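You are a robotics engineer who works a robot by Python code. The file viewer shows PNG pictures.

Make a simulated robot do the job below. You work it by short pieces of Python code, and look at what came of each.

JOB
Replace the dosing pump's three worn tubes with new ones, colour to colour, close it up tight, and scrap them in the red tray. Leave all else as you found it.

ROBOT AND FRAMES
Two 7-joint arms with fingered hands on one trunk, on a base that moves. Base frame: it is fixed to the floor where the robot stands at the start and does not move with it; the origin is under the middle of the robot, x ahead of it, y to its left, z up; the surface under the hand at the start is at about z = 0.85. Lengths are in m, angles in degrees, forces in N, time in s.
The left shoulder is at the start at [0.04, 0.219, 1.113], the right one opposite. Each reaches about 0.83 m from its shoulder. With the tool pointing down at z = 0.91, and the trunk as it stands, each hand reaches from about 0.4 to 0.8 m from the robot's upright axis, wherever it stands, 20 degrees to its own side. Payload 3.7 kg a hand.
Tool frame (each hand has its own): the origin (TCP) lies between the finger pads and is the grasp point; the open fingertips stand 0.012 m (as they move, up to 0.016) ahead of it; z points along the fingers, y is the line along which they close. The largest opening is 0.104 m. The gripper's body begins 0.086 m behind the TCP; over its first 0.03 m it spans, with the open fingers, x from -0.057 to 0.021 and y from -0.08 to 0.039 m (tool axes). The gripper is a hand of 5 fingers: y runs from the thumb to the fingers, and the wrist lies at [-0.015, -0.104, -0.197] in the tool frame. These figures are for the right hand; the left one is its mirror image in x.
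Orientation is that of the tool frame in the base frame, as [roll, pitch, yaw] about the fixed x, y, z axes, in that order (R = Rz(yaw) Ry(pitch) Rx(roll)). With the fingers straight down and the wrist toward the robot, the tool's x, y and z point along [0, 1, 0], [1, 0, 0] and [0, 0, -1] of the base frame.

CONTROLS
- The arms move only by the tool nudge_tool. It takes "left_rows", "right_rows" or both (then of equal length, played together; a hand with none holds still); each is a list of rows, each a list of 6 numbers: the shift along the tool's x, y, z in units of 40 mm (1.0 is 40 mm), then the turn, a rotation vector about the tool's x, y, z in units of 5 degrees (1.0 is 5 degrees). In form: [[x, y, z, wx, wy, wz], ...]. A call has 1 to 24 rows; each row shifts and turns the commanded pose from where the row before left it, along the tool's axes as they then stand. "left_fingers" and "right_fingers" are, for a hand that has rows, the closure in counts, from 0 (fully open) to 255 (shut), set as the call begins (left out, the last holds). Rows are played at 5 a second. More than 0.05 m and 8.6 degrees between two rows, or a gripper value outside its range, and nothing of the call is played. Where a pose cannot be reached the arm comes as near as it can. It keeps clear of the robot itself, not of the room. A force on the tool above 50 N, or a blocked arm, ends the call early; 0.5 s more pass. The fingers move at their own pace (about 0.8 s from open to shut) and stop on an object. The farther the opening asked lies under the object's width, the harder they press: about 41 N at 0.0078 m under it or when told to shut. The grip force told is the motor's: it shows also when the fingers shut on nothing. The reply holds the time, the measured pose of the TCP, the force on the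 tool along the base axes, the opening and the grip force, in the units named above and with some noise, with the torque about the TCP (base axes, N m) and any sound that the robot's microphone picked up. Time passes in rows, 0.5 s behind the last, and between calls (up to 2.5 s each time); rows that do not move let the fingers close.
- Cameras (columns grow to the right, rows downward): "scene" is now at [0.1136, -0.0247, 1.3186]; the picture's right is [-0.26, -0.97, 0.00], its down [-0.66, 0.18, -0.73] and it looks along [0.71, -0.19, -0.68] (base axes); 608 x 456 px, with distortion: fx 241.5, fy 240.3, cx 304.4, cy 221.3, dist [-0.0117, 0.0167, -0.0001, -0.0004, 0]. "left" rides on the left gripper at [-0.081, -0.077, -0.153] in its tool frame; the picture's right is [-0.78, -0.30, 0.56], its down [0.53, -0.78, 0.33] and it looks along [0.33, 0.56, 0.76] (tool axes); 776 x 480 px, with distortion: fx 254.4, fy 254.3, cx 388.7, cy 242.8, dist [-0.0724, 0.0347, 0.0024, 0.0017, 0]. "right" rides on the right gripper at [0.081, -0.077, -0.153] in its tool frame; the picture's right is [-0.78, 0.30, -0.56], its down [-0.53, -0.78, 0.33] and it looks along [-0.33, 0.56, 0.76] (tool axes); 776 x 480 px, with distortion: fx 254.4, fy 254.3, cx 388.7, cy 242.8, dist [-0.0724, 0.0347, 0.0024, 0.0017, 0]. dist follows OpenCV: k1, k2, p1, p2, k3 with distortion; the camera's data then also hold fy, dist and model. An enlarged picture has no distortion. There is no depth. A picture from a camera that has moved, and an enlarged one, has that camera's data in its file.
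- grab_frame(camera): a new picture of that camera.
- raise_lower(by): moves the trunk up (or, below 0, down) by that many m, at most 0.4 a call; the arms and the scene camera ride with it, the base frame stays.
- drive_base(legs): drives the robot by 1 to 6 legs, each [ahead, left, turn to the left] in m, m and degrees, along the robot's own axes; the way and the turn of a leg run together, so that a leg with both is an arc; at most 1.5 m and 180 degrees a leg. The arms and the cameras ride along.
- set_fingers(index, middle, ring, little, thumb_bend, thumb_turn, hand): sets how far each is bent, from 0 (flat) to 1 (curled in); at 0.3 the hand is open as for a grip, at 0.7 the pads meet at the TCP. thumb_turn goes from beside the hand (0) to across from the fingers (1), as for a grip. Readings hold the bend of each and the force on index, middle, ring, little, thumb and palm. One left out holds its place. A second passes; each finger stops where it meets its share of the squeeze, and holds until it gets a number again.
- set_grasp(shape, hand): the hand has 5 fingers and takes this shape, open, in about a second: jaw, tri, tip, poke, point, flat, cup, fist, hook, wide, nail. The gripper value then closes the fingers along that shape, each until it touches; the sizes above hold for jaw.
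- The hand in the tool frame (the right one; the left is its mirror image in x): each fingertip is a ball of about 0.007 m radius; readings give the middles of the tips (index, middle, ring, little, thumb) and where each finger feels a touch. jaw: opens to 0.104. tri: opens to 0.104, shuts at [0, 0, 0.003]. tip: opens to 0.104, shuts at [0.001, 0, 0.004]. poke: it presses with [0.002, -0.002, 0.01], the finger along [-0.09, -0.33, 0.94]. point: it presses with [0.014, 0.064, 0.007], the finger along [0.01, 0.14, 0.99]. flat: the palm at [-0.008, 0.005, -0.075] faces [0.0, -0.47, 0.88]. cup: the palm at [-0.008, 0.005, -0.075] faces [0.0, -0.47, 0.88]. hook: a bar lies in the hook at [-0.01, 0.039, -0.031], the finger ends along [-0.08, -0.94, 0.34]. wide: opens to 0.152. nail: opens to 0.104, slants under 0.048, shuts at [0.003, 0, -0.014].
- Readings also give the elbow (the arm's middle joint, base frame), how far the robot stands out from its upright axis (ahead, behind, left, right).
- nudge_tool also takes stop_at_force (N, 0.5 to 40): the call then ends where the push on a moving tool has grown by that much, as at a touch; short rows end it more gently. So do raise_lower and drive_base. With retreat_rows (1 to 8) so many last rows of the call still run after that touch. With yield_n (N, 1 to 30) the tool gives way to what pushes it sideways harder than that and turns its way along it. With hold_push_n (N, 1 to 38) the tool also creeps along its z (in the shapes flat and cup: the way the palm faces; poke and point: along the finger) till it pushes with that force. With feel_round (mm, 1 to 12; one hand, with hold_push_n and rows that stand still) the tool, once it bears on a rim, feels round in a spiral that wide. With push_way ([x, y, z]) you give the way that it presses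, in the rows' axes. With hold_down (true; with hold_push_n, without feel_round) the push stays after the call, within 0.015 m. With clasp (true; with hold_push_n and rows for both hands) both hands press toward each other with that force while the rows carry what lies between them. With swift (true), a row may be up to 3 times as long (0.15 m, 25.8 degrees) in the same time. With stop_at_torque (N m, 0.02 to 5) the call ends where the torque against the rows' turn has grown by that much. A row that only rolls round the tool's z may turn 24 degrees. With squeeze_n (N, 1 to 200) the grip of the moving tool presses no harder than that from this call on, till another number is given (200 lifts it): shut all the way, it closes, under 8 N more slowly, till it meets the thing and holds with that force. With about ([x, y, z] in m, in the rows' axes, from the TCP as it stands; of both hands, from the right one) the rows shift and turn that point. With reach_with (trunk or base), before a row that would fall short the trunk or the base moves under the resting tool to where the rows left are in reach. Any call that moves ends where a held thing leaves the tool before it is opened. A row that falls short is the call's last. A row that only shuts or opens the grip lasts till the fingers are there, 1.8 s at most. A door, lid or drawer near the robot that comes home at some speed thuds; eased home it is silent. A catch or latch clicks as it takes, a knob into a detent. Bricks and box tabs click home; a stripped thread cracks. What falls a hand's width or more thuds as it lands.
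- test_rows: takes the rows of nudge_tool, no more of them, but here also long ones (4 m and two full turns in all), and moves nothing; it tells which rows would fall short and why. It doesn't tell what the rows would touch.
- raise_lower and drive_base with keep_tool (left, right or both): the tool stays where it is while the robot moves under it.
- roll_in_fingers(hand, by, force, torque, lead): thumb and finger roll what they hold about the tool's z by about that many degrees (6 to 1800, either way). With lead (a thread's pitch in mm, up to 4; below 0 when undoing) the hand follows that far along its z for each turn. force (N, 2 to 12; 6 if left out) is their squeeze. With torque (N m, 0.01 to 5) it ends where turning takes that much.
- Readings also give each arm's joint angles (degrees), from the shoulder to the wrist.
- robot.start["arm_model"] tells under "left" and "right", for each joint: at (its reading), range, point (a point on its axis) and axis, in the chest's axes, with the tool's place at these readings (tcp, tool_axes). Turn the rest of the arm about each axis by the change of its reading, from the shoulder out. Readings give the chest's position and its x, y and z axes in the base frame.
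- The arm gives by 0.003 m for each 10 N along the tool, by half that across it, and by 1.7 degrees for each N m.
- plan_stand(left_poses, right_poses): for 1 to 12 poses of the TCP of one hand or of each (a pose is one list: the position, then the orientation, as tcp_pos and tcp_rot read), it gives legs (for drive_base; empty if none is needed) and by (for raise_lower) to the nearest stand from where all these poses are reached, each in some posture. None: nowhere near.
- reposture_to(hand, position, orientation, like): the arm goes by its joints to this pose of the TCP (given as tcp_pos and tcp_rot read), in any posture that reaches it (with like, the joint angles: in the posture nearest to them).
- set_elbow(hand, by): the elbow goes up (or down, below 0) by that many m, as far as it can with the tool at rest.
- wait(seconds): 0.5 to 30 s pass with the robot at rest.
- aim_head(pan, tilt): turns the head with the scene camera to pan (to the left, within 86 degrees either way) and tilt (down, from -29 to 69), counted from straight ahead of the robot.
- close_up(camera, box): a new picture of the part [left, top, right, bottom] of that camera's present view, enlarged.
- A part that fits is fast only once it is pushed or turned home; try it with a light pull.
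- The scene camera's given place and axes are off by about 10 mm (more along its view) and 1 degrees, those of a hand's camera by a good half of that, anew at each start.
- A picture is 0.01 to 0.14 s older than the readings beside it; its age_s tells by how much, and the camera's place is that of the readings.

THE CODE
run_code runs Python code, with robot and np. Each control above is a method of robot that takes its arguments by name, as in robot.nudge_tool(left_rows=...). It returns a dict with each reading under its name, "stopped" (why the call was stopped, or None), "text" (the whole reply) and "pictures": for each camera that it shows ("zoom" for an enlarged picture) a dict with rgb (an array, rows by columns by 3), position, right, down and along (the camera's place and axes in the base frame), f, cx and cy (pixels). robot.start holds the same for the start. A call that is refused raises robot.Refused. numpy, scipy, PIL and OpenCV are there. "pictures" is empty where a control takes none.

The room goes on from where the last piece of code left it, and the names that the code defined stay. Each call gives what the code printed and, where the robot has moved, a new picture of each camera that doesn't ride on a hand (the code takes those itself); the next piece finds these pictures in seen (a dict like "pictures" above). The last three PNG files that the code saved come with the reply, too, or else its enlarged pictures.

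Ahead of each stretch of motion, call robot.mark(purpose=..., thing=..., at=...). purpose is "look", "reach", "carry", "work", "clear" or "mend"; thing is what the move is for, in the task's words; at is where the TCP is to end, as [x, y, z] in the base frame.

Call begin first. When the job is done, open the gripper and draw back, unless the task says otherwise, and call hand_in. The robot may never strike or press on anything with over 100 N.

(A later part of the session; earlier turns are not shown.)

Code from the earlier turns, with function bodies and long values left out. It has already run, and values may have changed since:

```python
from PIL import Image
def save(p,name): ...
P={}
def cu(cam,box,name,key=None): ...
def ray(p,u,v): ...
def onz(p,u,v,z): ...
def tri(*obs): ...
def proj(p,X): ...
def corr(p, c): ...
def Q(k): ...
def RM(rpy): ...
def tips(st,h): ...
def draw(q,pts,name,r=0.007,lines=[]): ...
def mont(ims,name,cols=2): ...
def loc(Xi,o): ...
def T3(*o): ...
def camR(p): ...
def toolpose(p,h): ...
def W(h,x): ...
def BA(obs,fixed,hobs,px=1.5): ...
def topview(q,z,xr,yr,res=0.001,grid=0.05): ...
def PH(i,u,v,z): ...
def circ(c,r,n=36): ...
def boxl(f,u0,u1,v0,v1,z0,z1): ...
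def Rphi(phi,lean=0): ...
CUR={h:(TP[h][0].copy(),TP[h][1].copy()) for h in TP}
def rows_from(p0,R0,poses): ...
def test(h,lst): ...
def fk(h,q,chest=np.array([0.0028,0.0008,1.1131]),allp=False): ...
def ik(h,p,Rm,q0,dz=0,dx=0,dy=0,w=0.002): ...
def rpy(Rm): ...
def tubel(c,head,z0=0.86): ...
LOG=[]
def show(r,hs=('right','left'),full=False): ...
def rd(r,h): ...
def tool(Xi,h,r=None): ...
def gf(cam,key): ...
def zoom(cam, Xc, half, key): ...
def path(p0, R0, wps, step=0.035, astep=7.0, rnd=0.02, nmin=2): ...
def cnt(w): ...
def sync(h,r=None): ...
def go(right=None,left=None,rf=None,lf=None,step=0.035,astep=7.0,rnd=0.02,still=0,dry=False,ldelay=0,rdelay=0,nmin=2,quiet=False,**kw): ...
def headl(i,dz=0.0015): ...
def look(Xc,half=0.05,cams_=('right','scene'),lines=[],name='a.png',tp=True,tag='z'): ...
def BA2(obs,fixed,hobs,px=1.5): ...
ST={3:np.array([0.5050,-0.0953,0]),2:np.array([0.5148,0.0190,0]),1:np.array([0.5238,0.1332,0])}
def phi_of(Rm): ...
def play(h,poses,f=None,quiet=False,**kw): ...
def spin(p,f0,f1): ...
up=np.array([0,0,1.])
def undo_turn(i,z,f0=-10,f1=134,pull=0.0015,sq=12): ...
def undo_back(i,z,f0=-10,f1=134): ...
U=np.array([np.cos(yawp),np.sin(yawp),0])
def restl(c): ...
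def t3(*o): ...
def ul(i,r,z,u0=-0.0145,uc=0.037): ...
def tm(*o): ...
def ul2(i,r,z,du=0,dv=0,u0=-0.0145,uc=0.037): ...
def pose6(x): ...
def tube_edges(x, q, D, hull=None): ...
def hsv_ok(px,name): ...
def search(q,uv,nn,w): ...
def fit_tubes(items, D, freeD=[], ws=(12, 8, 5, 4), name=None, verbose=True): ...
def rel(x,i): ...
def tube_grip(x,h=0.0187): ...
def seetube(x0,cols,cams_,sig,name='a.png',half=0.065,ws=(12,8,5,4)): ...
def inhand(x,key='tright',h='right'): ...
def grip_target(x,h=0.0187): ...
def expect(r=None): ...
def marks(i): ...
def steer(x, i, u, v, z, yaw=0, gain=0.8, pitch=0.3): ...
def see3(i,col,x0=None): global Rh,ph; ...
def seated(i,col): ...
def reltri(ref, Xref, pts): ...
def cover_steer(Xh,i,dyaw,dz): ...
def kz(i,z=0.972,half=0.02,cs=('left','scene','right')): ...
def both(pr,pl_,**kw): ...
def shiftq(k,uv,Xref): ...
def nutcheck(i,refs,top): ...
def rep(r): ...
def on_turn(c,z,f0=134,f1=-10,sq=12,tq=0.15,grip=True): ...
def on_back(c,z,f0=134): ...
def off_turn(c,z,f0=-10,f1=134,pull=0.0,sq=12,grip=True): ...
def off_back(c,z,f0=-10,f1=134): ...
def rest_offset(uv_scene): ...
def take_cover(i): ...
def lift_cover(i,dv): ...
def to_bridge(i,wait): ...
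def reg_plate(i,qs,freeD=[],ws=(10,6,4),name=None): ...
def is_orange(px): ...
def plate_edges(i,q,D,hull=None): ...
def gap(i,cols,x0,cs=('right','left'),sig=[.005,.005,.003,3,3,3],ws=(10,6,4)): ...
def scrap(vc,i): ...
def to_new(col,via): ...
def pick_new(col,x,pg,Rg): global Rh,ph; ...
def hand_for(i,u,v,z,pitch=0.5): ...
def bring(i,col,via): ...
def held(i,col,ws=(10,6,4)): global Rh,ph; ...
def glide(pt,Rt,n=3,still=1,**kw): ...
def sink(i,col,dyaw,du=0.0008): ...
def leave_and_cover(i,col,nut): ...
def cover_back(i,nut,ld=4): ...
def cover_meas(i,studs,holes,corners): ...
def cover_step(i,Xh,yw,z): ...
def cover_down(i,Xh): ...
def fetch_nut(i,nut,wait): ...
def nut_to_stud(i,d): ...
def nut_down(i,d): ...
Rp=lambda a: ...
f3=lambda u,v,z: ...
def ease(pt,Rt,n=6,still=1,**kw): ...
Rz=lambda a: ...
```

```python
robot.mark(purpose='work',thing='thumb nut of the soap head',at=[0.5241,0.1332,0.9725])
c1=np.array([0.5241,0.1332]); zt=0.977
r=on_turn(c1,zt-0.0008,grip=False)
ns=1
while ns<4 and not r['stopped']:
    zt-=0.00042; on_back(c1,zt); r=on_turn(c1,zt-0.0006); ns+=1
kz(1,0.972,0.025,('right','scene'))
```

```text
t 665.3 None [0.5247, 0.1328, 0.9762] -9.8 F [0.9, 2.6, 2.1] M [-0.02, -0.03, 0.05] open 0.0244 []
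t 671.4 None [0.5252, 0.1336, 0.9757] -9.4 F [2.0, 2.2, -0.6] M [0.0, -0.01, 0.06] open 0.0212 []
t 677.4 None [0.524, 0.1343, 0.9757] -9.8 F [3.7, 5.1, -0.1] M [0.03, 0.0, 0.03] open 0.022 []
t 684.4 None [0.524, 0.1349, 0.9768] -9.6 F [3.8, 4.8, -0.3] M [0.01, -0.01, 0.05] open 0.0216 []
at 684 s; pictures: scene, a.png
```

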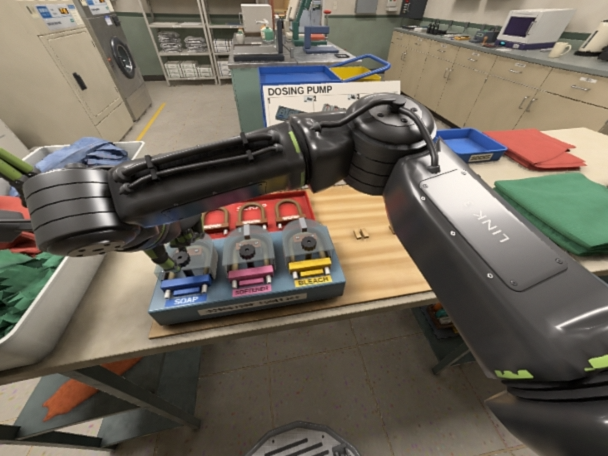

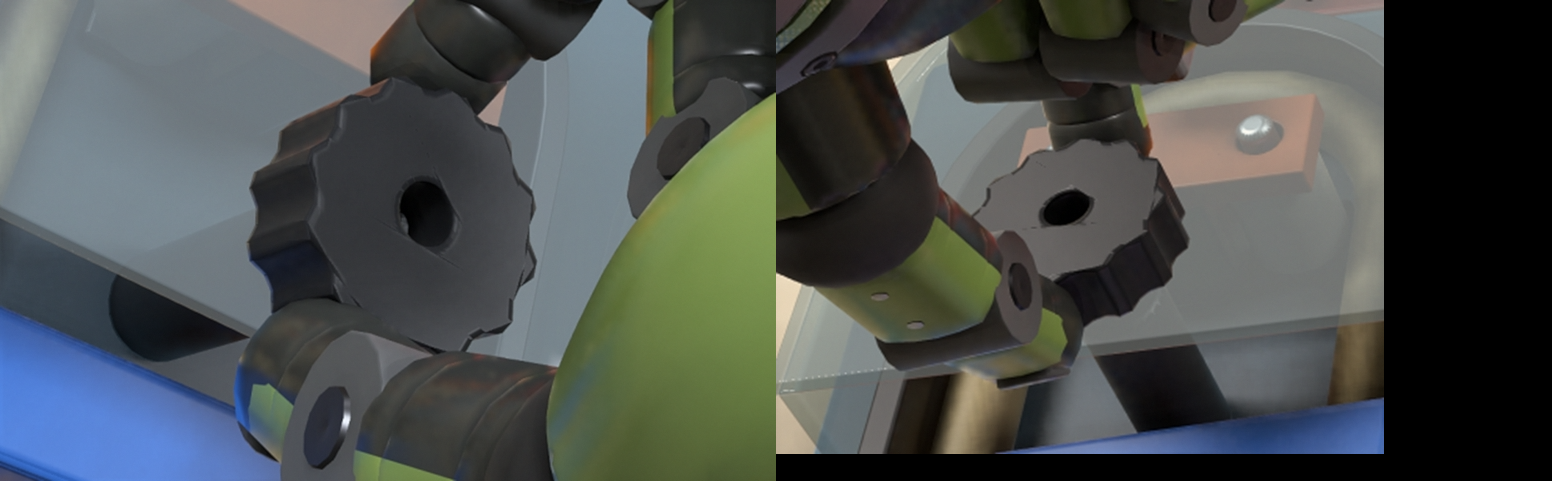

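```python
c1=np.array([0.5245,0.1338])
while ns<13 and not r['stopped']:
    zt-=0.00042; on_back(c1,zt); r=on_turn(c1,zt-0.0006); ns+=1
print(ns,zt)
kz(1,0.972,0.025,('right','scene'))
```

```text
t 691.7 None [0.5252, 0.1346, 0.9742] -9.9 F [2.1, -0.5, 0.4] M [0.01, -0.01, 0.04] open 0.0245 []
t 698.0 None [0.5262, 0.1339, 0.9753] -9.6 F [0.1, -1.1, 1.2] M [-0.01, -0.05, 0.03] open 0.0223 []
t 704.1 None [0.5243, 0.1334, 0.9736] -9.6 F [1.9, -0.7, 0.8] M [0.04, -0.02, 0.03] open 0.0235 []
t 710.5 None [0.5248, 0.1333, 0.9732] -9.9 F [2.6, -1.8, 0.3] M [-0.02, -0.01, 0.02] open 0.0235 []
t 717.0 None [0.5244, 0.1326, 0.9722] -9.6 F [1.2, -3.9, 0.2] M [-0.02, 0.03, 0.03] open 0.0216 []
t 723.5 None [0.5259, 0.1322, 0.9723] -9.8 F [0.7, -2.2, 0.0] M [0.0, -0.03, -0.01] open 0.0244 []
t 729.6 stopped in row 9 (right hand): the torque grew by the amount asked; the commanded pose is now the measured one [0.5261, 0.1347, 0.9716] 21.5 F [-0.4, 3.8, -0.5] M [-0.01, 0.02, 0.09] open 0.0224 []
11 0.9728000000000002
at 730 s; pictures: scene, a.png
```

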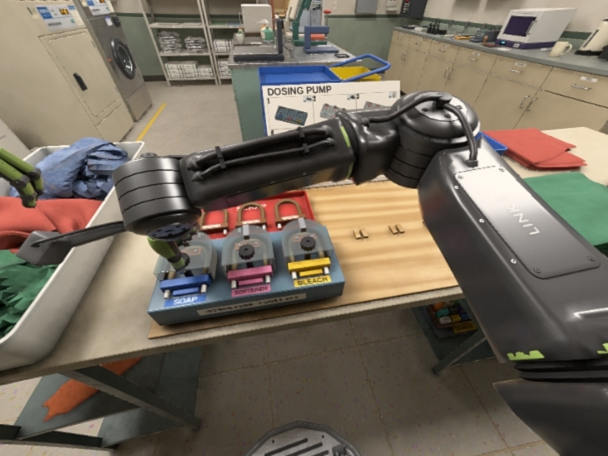

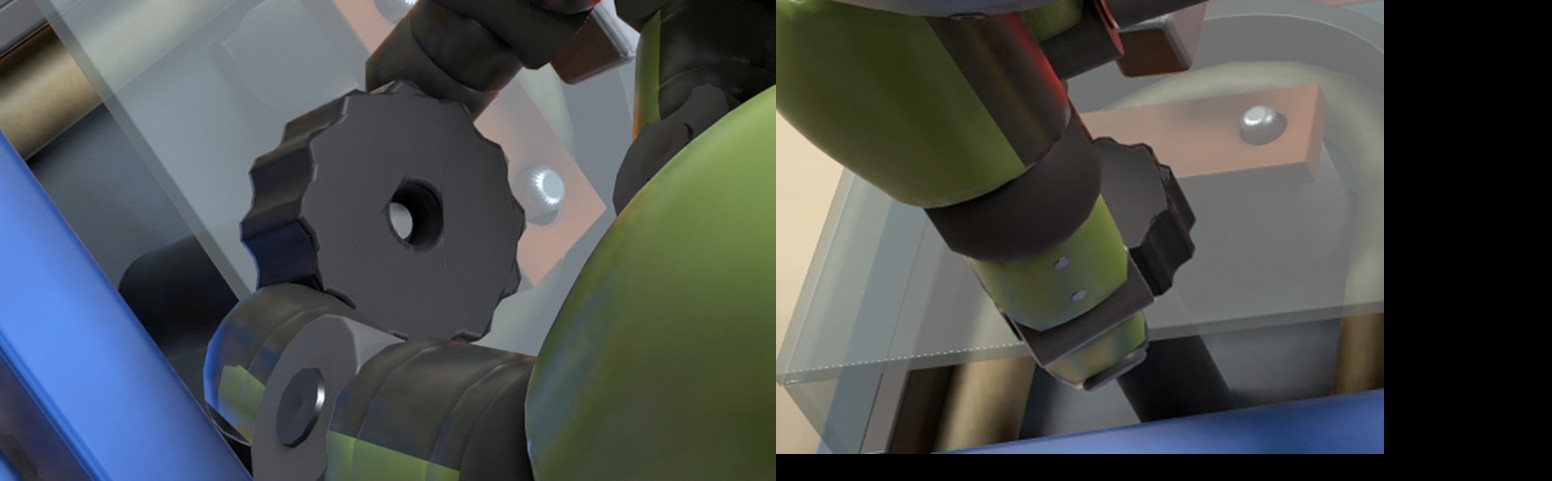

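```python
f=phi_of(CUR['right'][1]);p=np.array([0.5256,0.1345,0.9718])
ps=[(p,Rphi(f-3*k)) for k in range(1,11)];ps+= [ps[-1]]*2
r=play('right',ps,255,quiet=True,squeeze_n=25,stop_at_torque=0.3);rep(r)
kz(1,0.972,0.025,('right','scene'))
```

```text
t 733.5 stopped in row 12 (right hand): the held thing left the tool; the commanded pose is now the measured one [0.5315, 0.1363, 0.9715] -9.2 F [13.85, 10.18, -2.18] M [0.01, 0.0, 0.0] open 0.0073 []
at 734 s; pictures: scene, a.png
```

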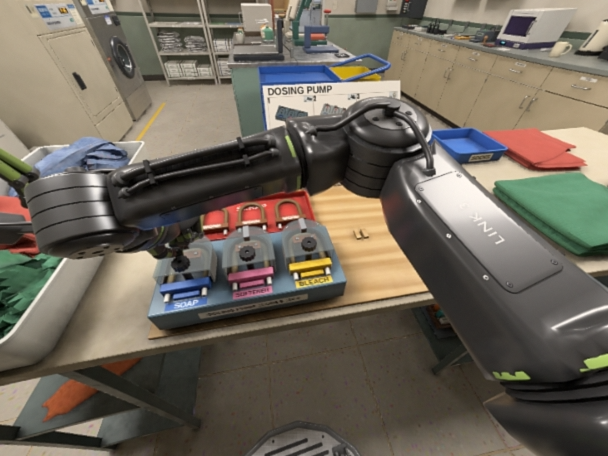

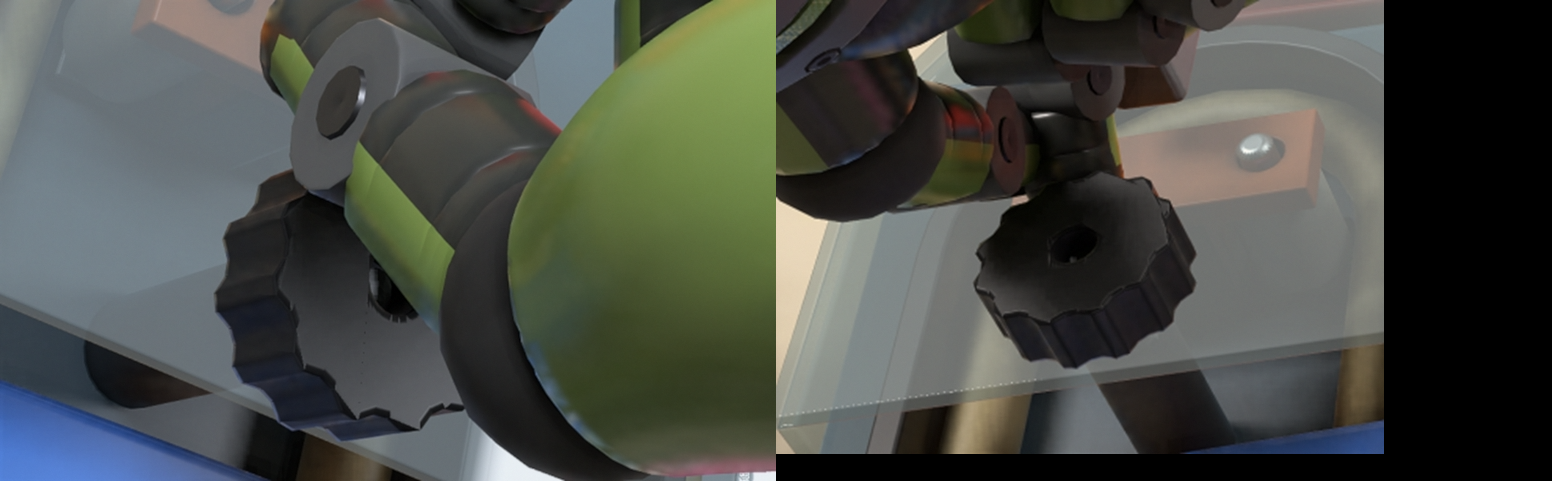

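```python
r=LOG[-1]
for k in r:
    if k.startswith('right') or k in('chest position','robot x, y, heading'): print(k,r[k])
print([ (loc(t,ST[1])*1000).round(1) for t in tips(r,'right')[[0,4]]])
look(PH(1,0,0,0.965),0.05,('right','scene','left'),name='a.png',lines=[circ(PH(1,0,0,0.976),0.0147)])
zoom('scene',PH(2,0.02,0,0.92),0.15,'pump')
q=Q('pump');ls=[circ(PH(i,0,0,0.976),0.0147) for i in (1,2,3)]
draw(q,[],'b.png',lines=ls)
```

```text
right_tcp_pos [0.5315, 0.1363, 0.9715]
right_tcp_rot [179.1, 0.0, 80.8]
right_contact_force [7.6, 2.7, -1.7]
right_mean force [13.85, 10.18, -2.18]
right_moment [0.01, 0.0, 0.0]
right_opening 0.0073
right_grasp_force 24.9
right_shape tip
right_bend [0.71, 1.0, 1.0, 1.0, 0.73, 0.98]
right_finger forces [0.0, 0.0, 0.1, 0.1, 0.1, 0.0]
right_fingertips [[0.0024, 0.0057, 0.0011], [-0.0073, -0.002, -0.0586], [-0.025, -0.0049, -0.0661], [-0.0371, -0.0052, -0.071], [0.0104, 0.0071, -0.005]]
right_joint angles [102.9, -3.3, -92.9, 94.8, 66.1, -96.2, 106.0]
right_elbow [0.4335, -0.1593, 1.1905]
right joints allow a turn about the tool's z of [60.0, -180.0]
robot x, y, heading [0.0907, 0.0252, 0.1]
chest position [0.0936, 0.0267, 1.1185]
[array([ 13.3,   5.7, 970.5]), array([ 15.2,  13.5, 976.6])]
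at 734 s; pictures: a.png, b.png
```

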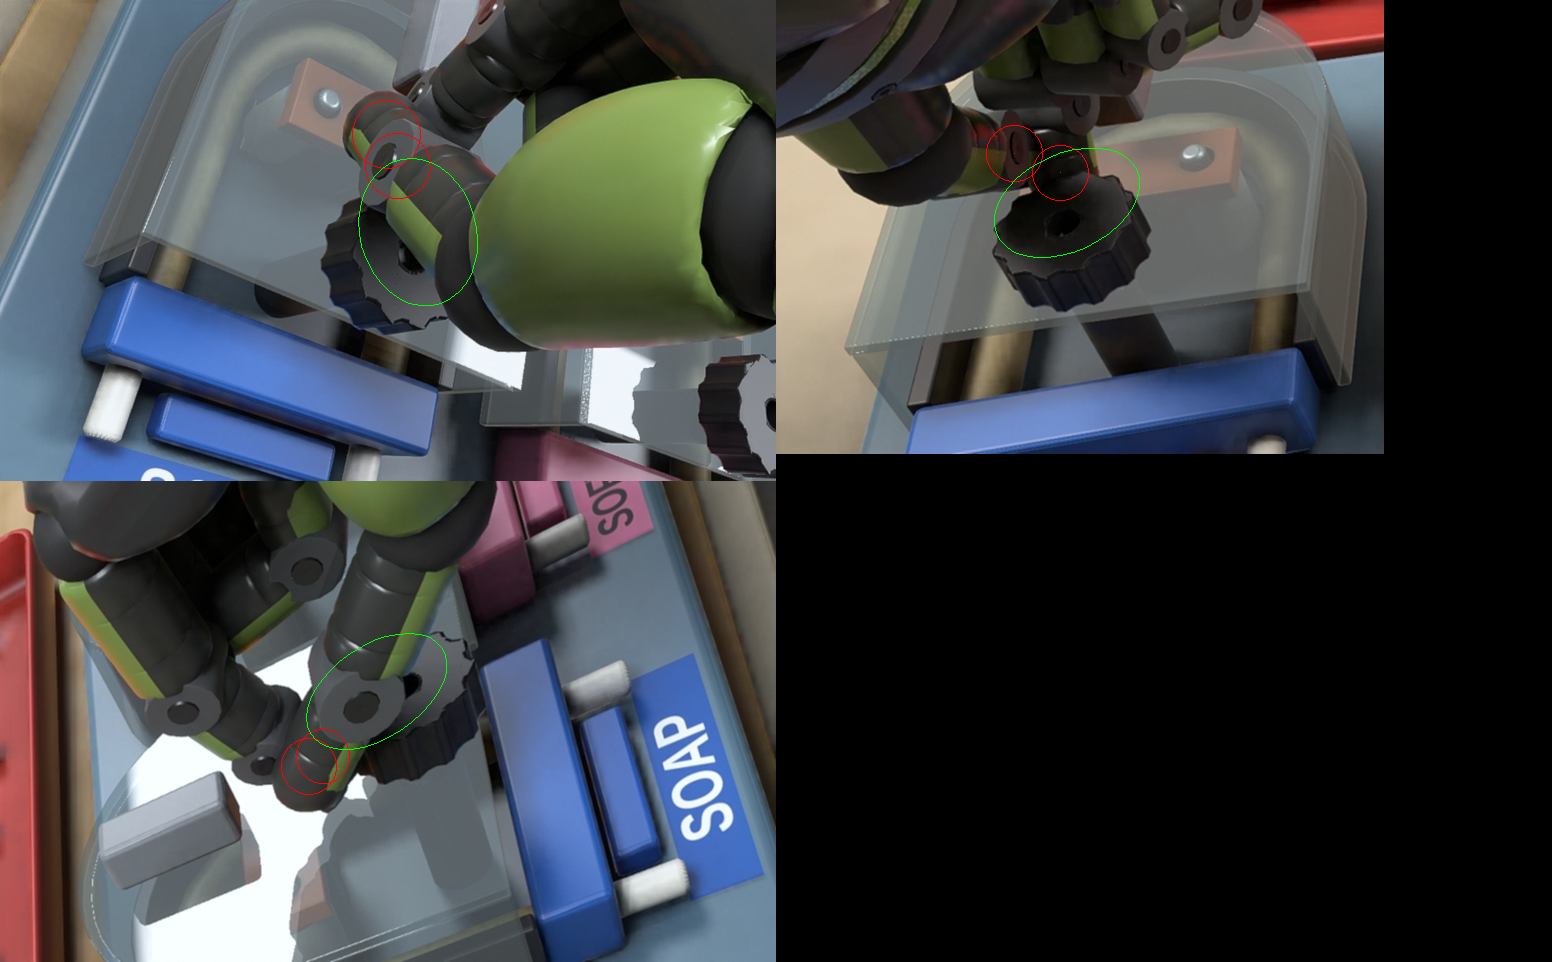

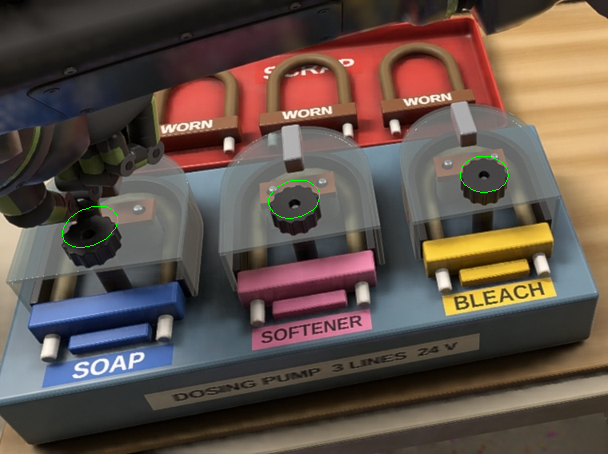

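```python
Xn,e=tri((Q('zscene'),286,222),(Q('zright'),410,256),(Q('zleft'),408,203));print(Xn,e,onz(Q('zscene'),286,222,0.976),onz(Q('zright'),410,256,0.976))
c1n=onz(Q('zscene'),286,222,0.976)[:2]+np.array([0.0005,0])
robot.mark(purpose='mend',thing='thumb nut of the soap head',at=[float(c1n[0]),float(c1n[1]),0.9725])
sync('right');p0,R0=CUR['right']
r=play('right',[(p0+up*0.006+np.array([0.001,0.0005,0]),R0),(p0+up*0.016,R0),(p0+up*0.019,Rphi(-4))])
r=go(right=[(np.r_[c1n,0.9905],Rphi(25)),(np.r_[c1n,0.986],Rphi(40))],rf=cnt(0.040),still=1,astep=8)
look(np.r_[c1n,0.972],0.035,('right','scene','left'),lines=[circ(np.r_[c1n,0.976],0.0147)])
```

```text
[0.5181 0.1343 0.9752] [0.7, 0.2, 0.9] [0.5183 0.1338 0.976 ] [0.518  0.1348 0.976 ]
t 735.0 stopped: None
  right [0.5281, 0.1377, 0.9917] [-179.8, 0.1, 86.1] F [0.5, -0.9, -0.1] M [-0.03, -0.03, 0.02] open 0.0016 grip 25.1 [0.0, 0.1, 0.0, 0.0, 0.1, 0.0]
  > right joints allow a turn about the tool's z of: [60.0, -170.0]
t 736.8 stopped: None
  right [0.5155, 0.1342, 0.9862] [-179.9, -0.2, 130.5] F [-0.6, -0.1, 0.4] M [-0.01, -0.02, 0.0] open 0.0392 grip 0.0 [0.1, 0.1, 0.1, 0.0, 0.1, 0.0]
  > right joints allow a turn about the tool's z of: [110.0, -130.0]
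   err right [-3.3  0.4  0.2] [0.1 0.2 0.5]
at 737 s; pictures: scene, a.png
```

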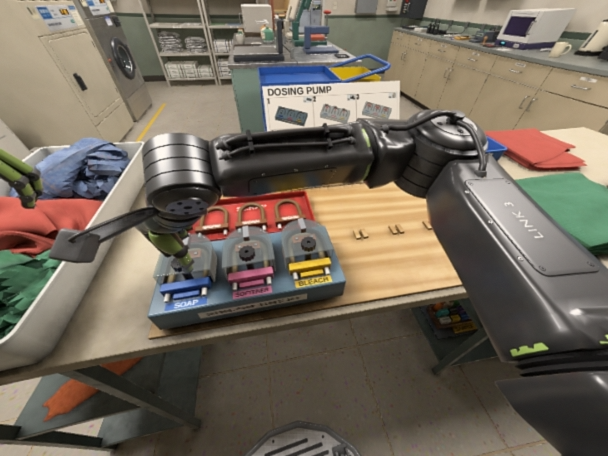

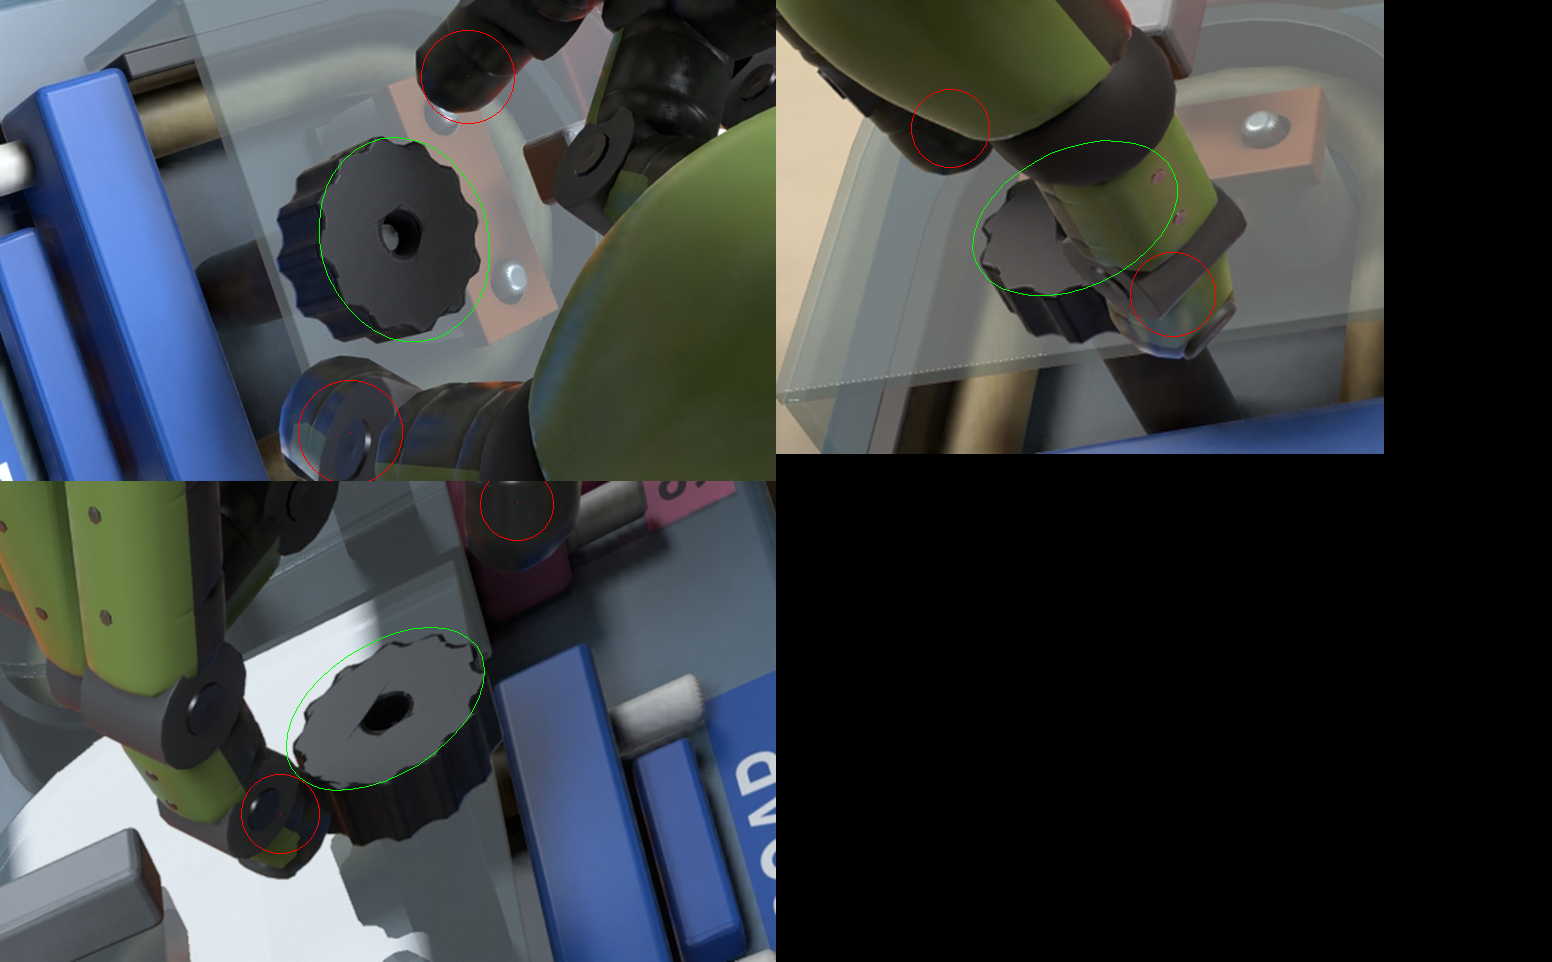

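```python
Xn,e=tri((Q('zright'),401,231),(Q('zleft'),387,712-481));print(Xn,e)
pt,Rt=toolpose(P['zright'],'right');Xr=onz(Q('zright'),401,231,0.9755);print(Xr,pt,rd(LOG[-1],'right')[0])
sync('right');p0=CUR['right'][0]
tgt=np.r_[p0[:2]+(Xr-pt)[:2],0.9715];print(tgt)
r=go(right=[(tgt,Rphi(40))],step=0.006,still=1,stop_at_force=4)
look(np.r_[c1n,0.972],0.03,('right','left'),lines=[circ(np.r_[c1n,0.976],0.0147)])
```

```text
[0.5183 0.135  0.976 ] [0.1, 0.1]
[0.5185 0.135  0.9755] [0.515  0.1351 0.9853] [0.5155 0.1342 0.9862]
[0.5189 0.1341 0.9715]
t 738.4 stopped: None
  right [0.5179, 0.1334, 0.971] [-179.8, -0.2, 129.8] F [-0.1, 0.1, 1.1] M [-0.04, 0.0, -0.02] open 0.0392 grip 0.1 [0.0, 0.0, 0.1, 0.1, 0.0, 0.0]
  > right joints allow a turn about the tool's z of: [110.0, -140.0]
   err right [-1.  -0.7 -0.5] [ 0.   0.3 -0.2]
at 738 s; pictures: scene, a.png
```

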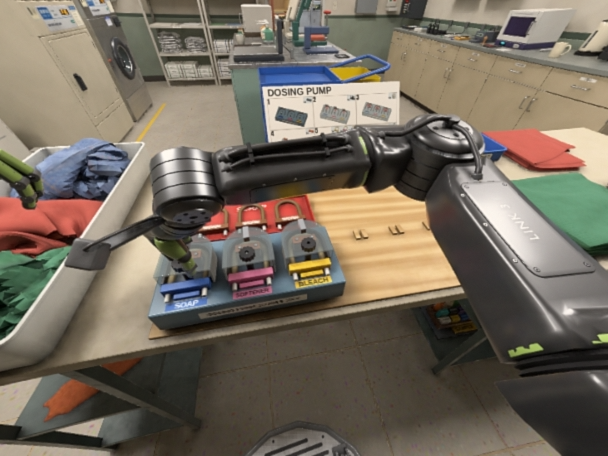

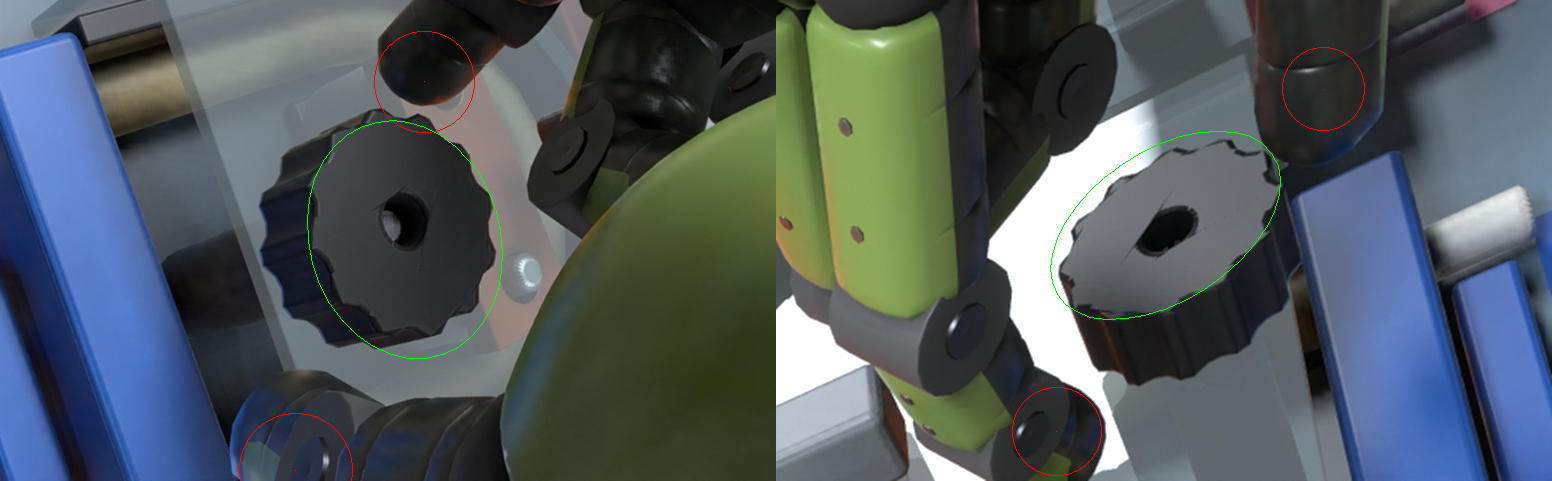

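```python
pt,Rt=toolpose(P['zright'],'right');Xr=onz(Q('zright'),404,222,0.976);o=Rt.T@(Xr-pt);print(o*1000)
p0,R0=CUR['right'];p=p0+R0@np.array([np.clip(o[0]-0.0005,-0.002,0.002),np.clip(o[1],-0.002,0.002),0])
robot.mark(purpose='work',thing='thumb nut of the soap head',at=[float(a) for a in p])
r=play('right',[(p,R0)]*4,255,quiet=True,squeeze_n=22);rep(r);print(r['right_fingertips'],r.get('right_touch'))
ps=[(p,Rphi(40-2.5*k)) for k in range(1,7)];ps+=[ps[-1]]*2
r=play('right',ps,255,quiet=True,stop_at_torque=0.3);rep(r);print(r['right_fingertips'],r.get('right_touch'))
look(np.r_[c1n,0.972],0.03,('right','left'),tp=False)
```

```text
[ 0.004   0.0028 -4.5645]
t 740.4 None [0.5196, 0.1331, 0.9708] 39.7 F [0.48, -0.29, 0.09] M [-0.02, 0.0, -0.05] open 0.0211 []
[[0.0006, 0.0177, 0.0037], [-0.0079, -0.0024, -0.0566], [-0.0245, -0.007, -0.064], [-0.0361, -0.0073, -0.0695], [0.0004, -0.019, 0.0028]] [[-0.0008, 0.0135, 0.0037], None, None, None, [0.0007, -0.0146, 0.0035]]
t 742.1 None [0.5184, 0.1333, 0.9713] 25.0 F [-1.32, 2.33, -0.03] M [0.03, 0.02, 0.13] open 0.0201 []
[[0.0, 0.0168, 0.004], [-0.0082, -0.0021, -0.0592], [-0.025, -0.0041, -0.0657], [-0.0365, -0.0064, -0.0706], [-0.0036, -0.0191, 0.0033]] [[0.0006, 0.0144, 0.0041], None, None, None, [-0.0043, -0.0135, 0.003]]
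at 742 s; pictures: scene, a.png
```

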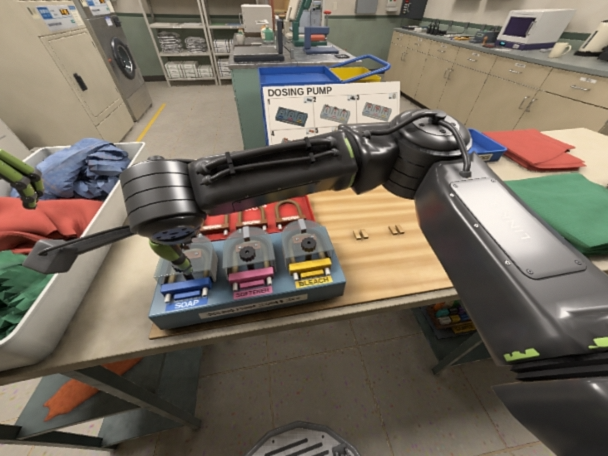

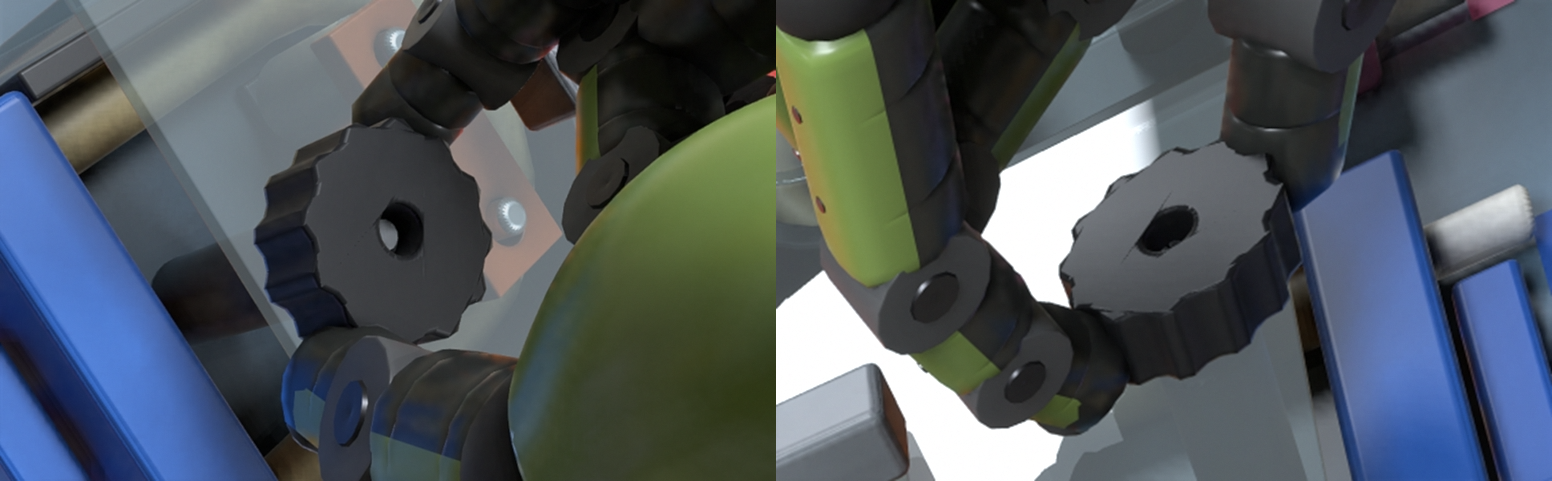

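```python
ps=[(p,Rphi(25-2.0*k)) for k in range(1,7)];ps+=[ps[-1]]*2
r=play('right',ps,255,quiet=True,squeeze_n=25,stop_at_torque=0.2);rep(r);print(r['right_fingertips'],r.get('right_touch'))
look(np.r_[c1n,0.972],0.03,('right','left'),tp=False)
```

```text
t 744.3 stopped in row 7 (right hand): the torque grew by the amount asked; the commanded pose is now the measured one [0.5196, 0.1267, 0.9712] 13.3 F [-0.7, -9.5, 0.9] M [-0.05, -0.01, 0.19] open 0.0191 []
[[0.0001, 0.0157, 0.0028], [-0.0082, -0.0021, -0.0592], [-0.025, -0.0041, -0.0657], [-0.0365, -0.0064, -0.0706], [0.0012, -0.0192, 0.0035]] [[0.0014, 0.012, 0.0029], None, None, None, [0.0026, -0.0139, 0.0026]]
at 744 s; pictures: scene, a.png
```

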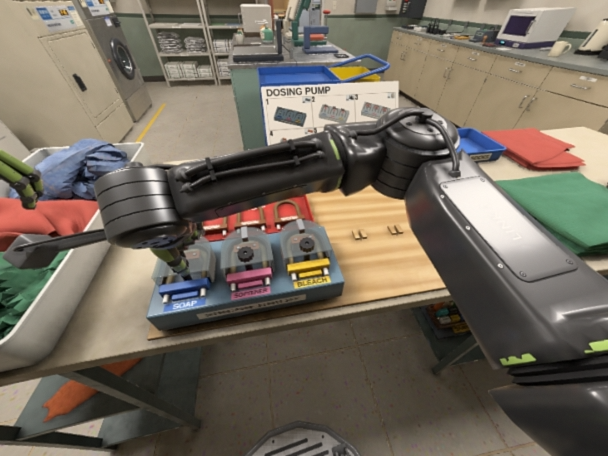

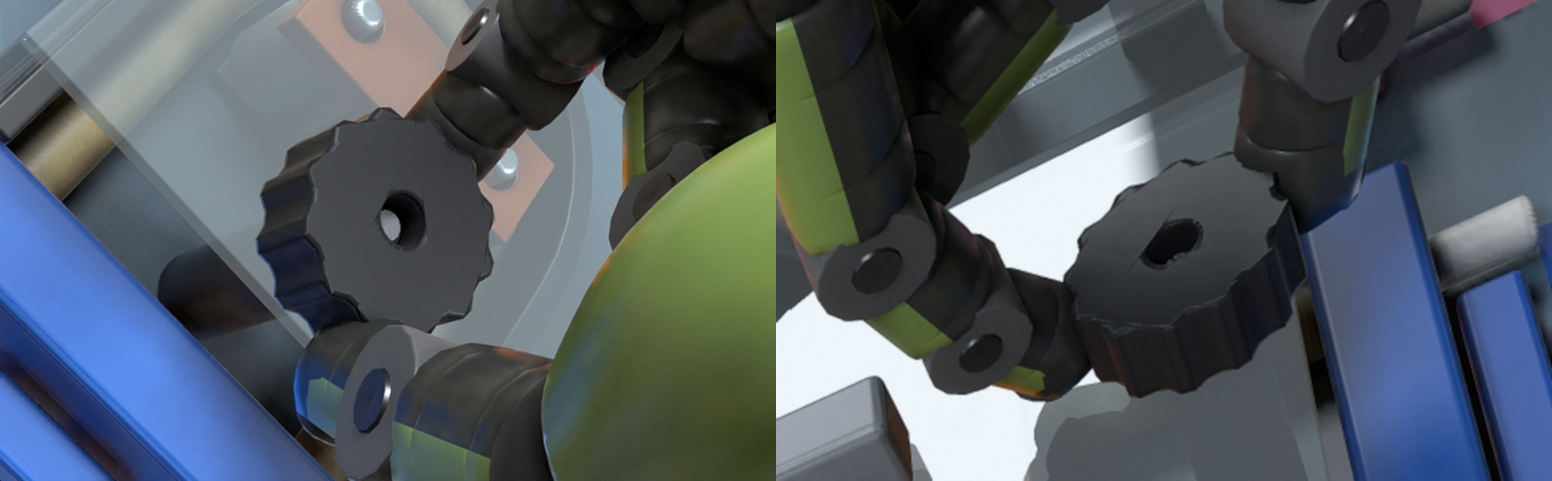

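```python
sync('right');p0,R0=CUR['right'];pe=np.array([0.46,-0.27,1.09])
robot.mark(purpose='clear',thing='dosing pump',at=[float(a) for a in pe])
r=play('right',[(p0,R0),(p0,R0),(p0+up*0.012,R0),(p0+up*0.035,R0),(p0+up*0.055+np.array([-0.002,-0.01,0]),R0)],cnt(0.040))
wr=[(np.array([0.50,0.02,1.07]),Rphi(20)),(pe,Rphi(45))]
go(right=wr,dry=True)
r=go(right=wr,rf=0,still=1)
zoom('scene',PH(2,0.03,0,0.92),0.15,'pump');save(P['pump'],'b.png')
for i in (1,2,3): zoom('scene',PH(i,0.01,0,0.945),0.055,'h%d'%i)
zoom('scene',PH(3,0.2,0.115,0.87),0.12,'tray')
mont([Image.fromarray(P[k]['rgb']) for k in ('h1','h2','h3','tray')],'a.png')
```

```text
t 746.7 stopped: None
  right [0.517, 0.1239, 1.025] [179.9, -0.2, 103.5] F [-0.3, 0.0, 0.3] M [-0.02, -0.01, -0.03] open 0.0386 grip 0.1 [0.1, 0.0, 0.0, 0.0, 0.1, 0.0]
  > right joints allow a turn about the tool's z of: [80.0, -160.0]
13 rows: ['every row is in reach']
t 750.4 stopped: None
  right [0.4605, -0.2642, 1.0863] [179.8, -0.2, 135.2] F [-0.4, 0.0, -0.3] M [-0.04, -0.01, 0.02] open 0.0966 grip 0.0 [0.1, 0.0, 0.0, 0.0, 0.1, 0.0]
  > right joints allow a turn about the tool's z of: [180.0, -160.0]
   err right [ 0.5  5.8 -3.7] [0.3 0.  0.2]
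at 751 s; pictures: scene, b.png, a.png
```

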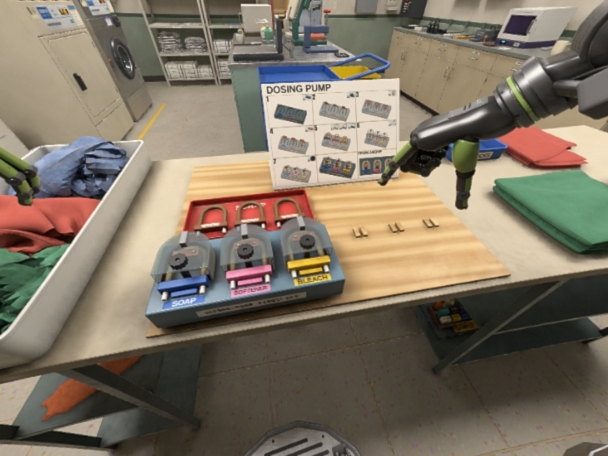

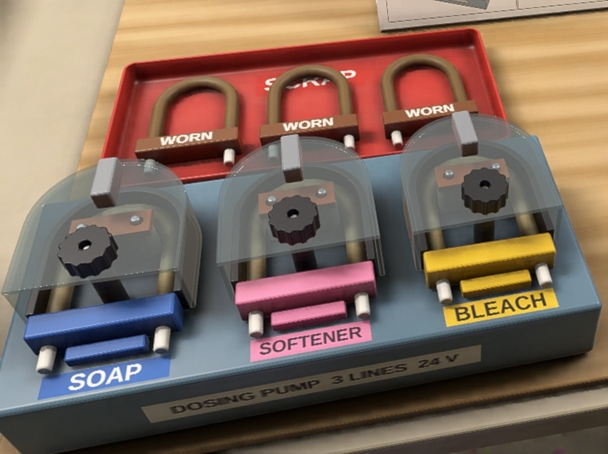

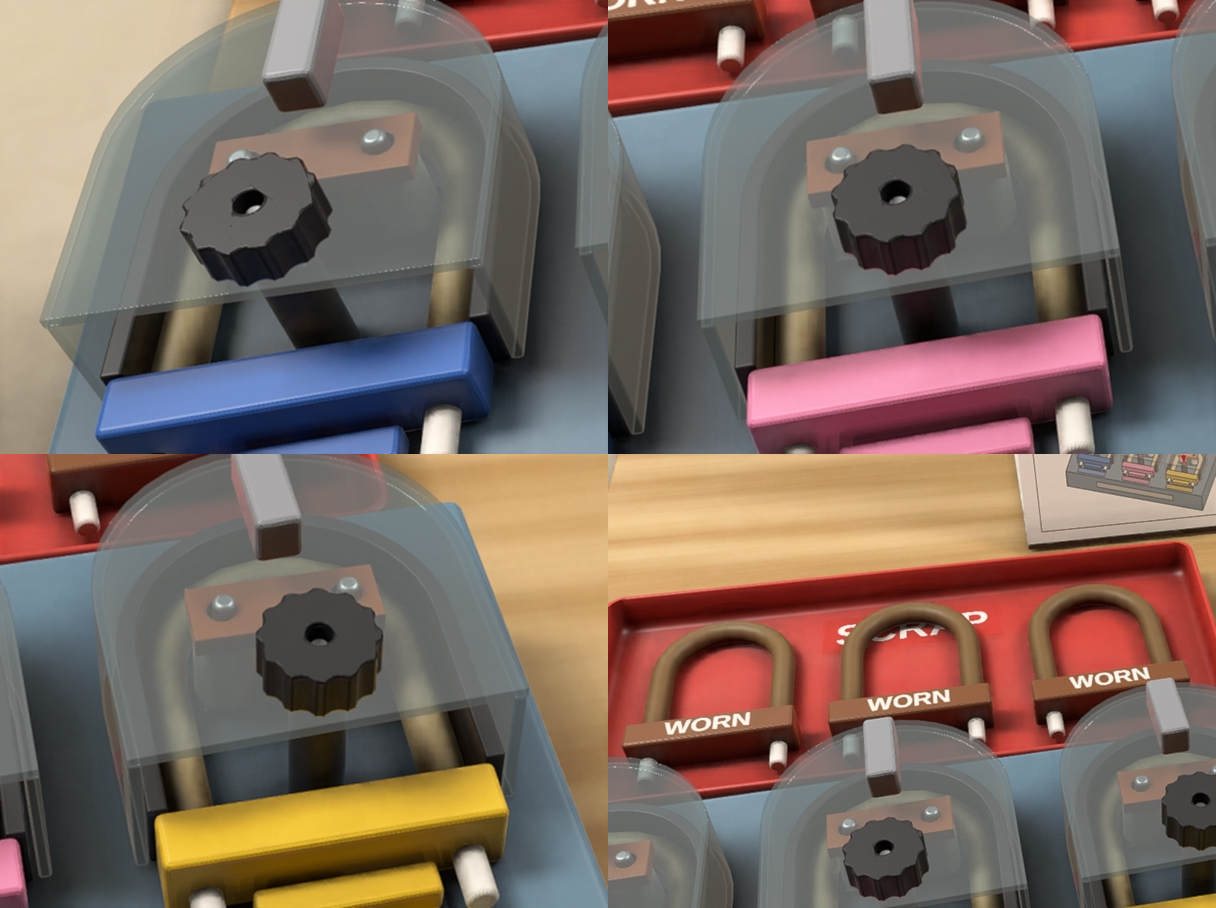

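```python
z=robot.close_up(camera='scene',box=[255,72,410,195]);Image.fromarray(z['pictures']['zoom']['rgb']).save('a.png')
z=robot.close_up(camera='scene',box=[315,140,402,188]);Image.fromarray(z['pictures']['zoom']['rgb']).save('b.png')
for i,uv in ((1,(249,202)),(2,(896-608,192)),(3,(319,634-454))):
    X=onz(Q('h%d'%i),*uv,0.976);print(i,X.round(4),((X-ST[i])[:2]*1000).round(1))
r=LOG[-1];print(r['left_opening'],r['right_opening'],r['left_tcp_pos'],r['right_tcp_pos'])
```

```text
1 [0.5178 0.1332 0.976 ] [-6. -0.]
2 [0.5108 0.019  0.976 ] [-4. -0.]
3 [ 0.504  -0.0949  0.976 ] [-1.   0.4]
0.0325 0.0966 [0.6196, 0.3595, 1.0699] [0.4605, -0.2642, 1.0863]
at 753 s; pictures: a.png, b.png
```

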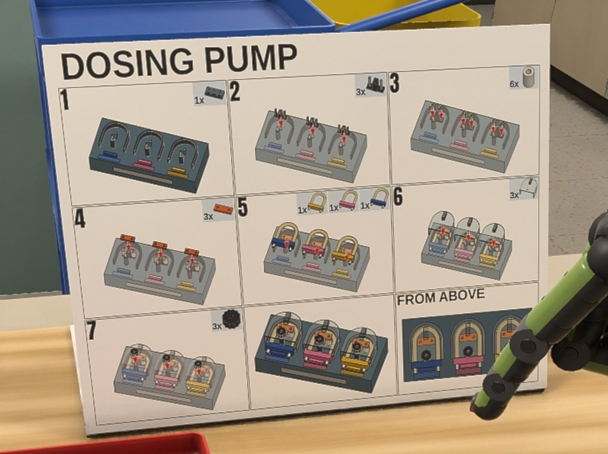

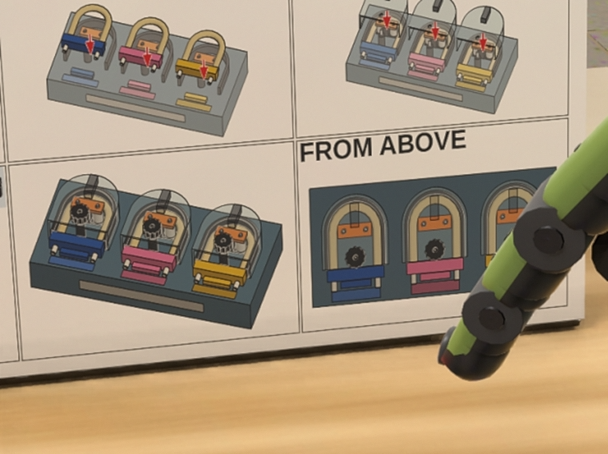

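Request:
hand_in()

```text
Handed in.
```

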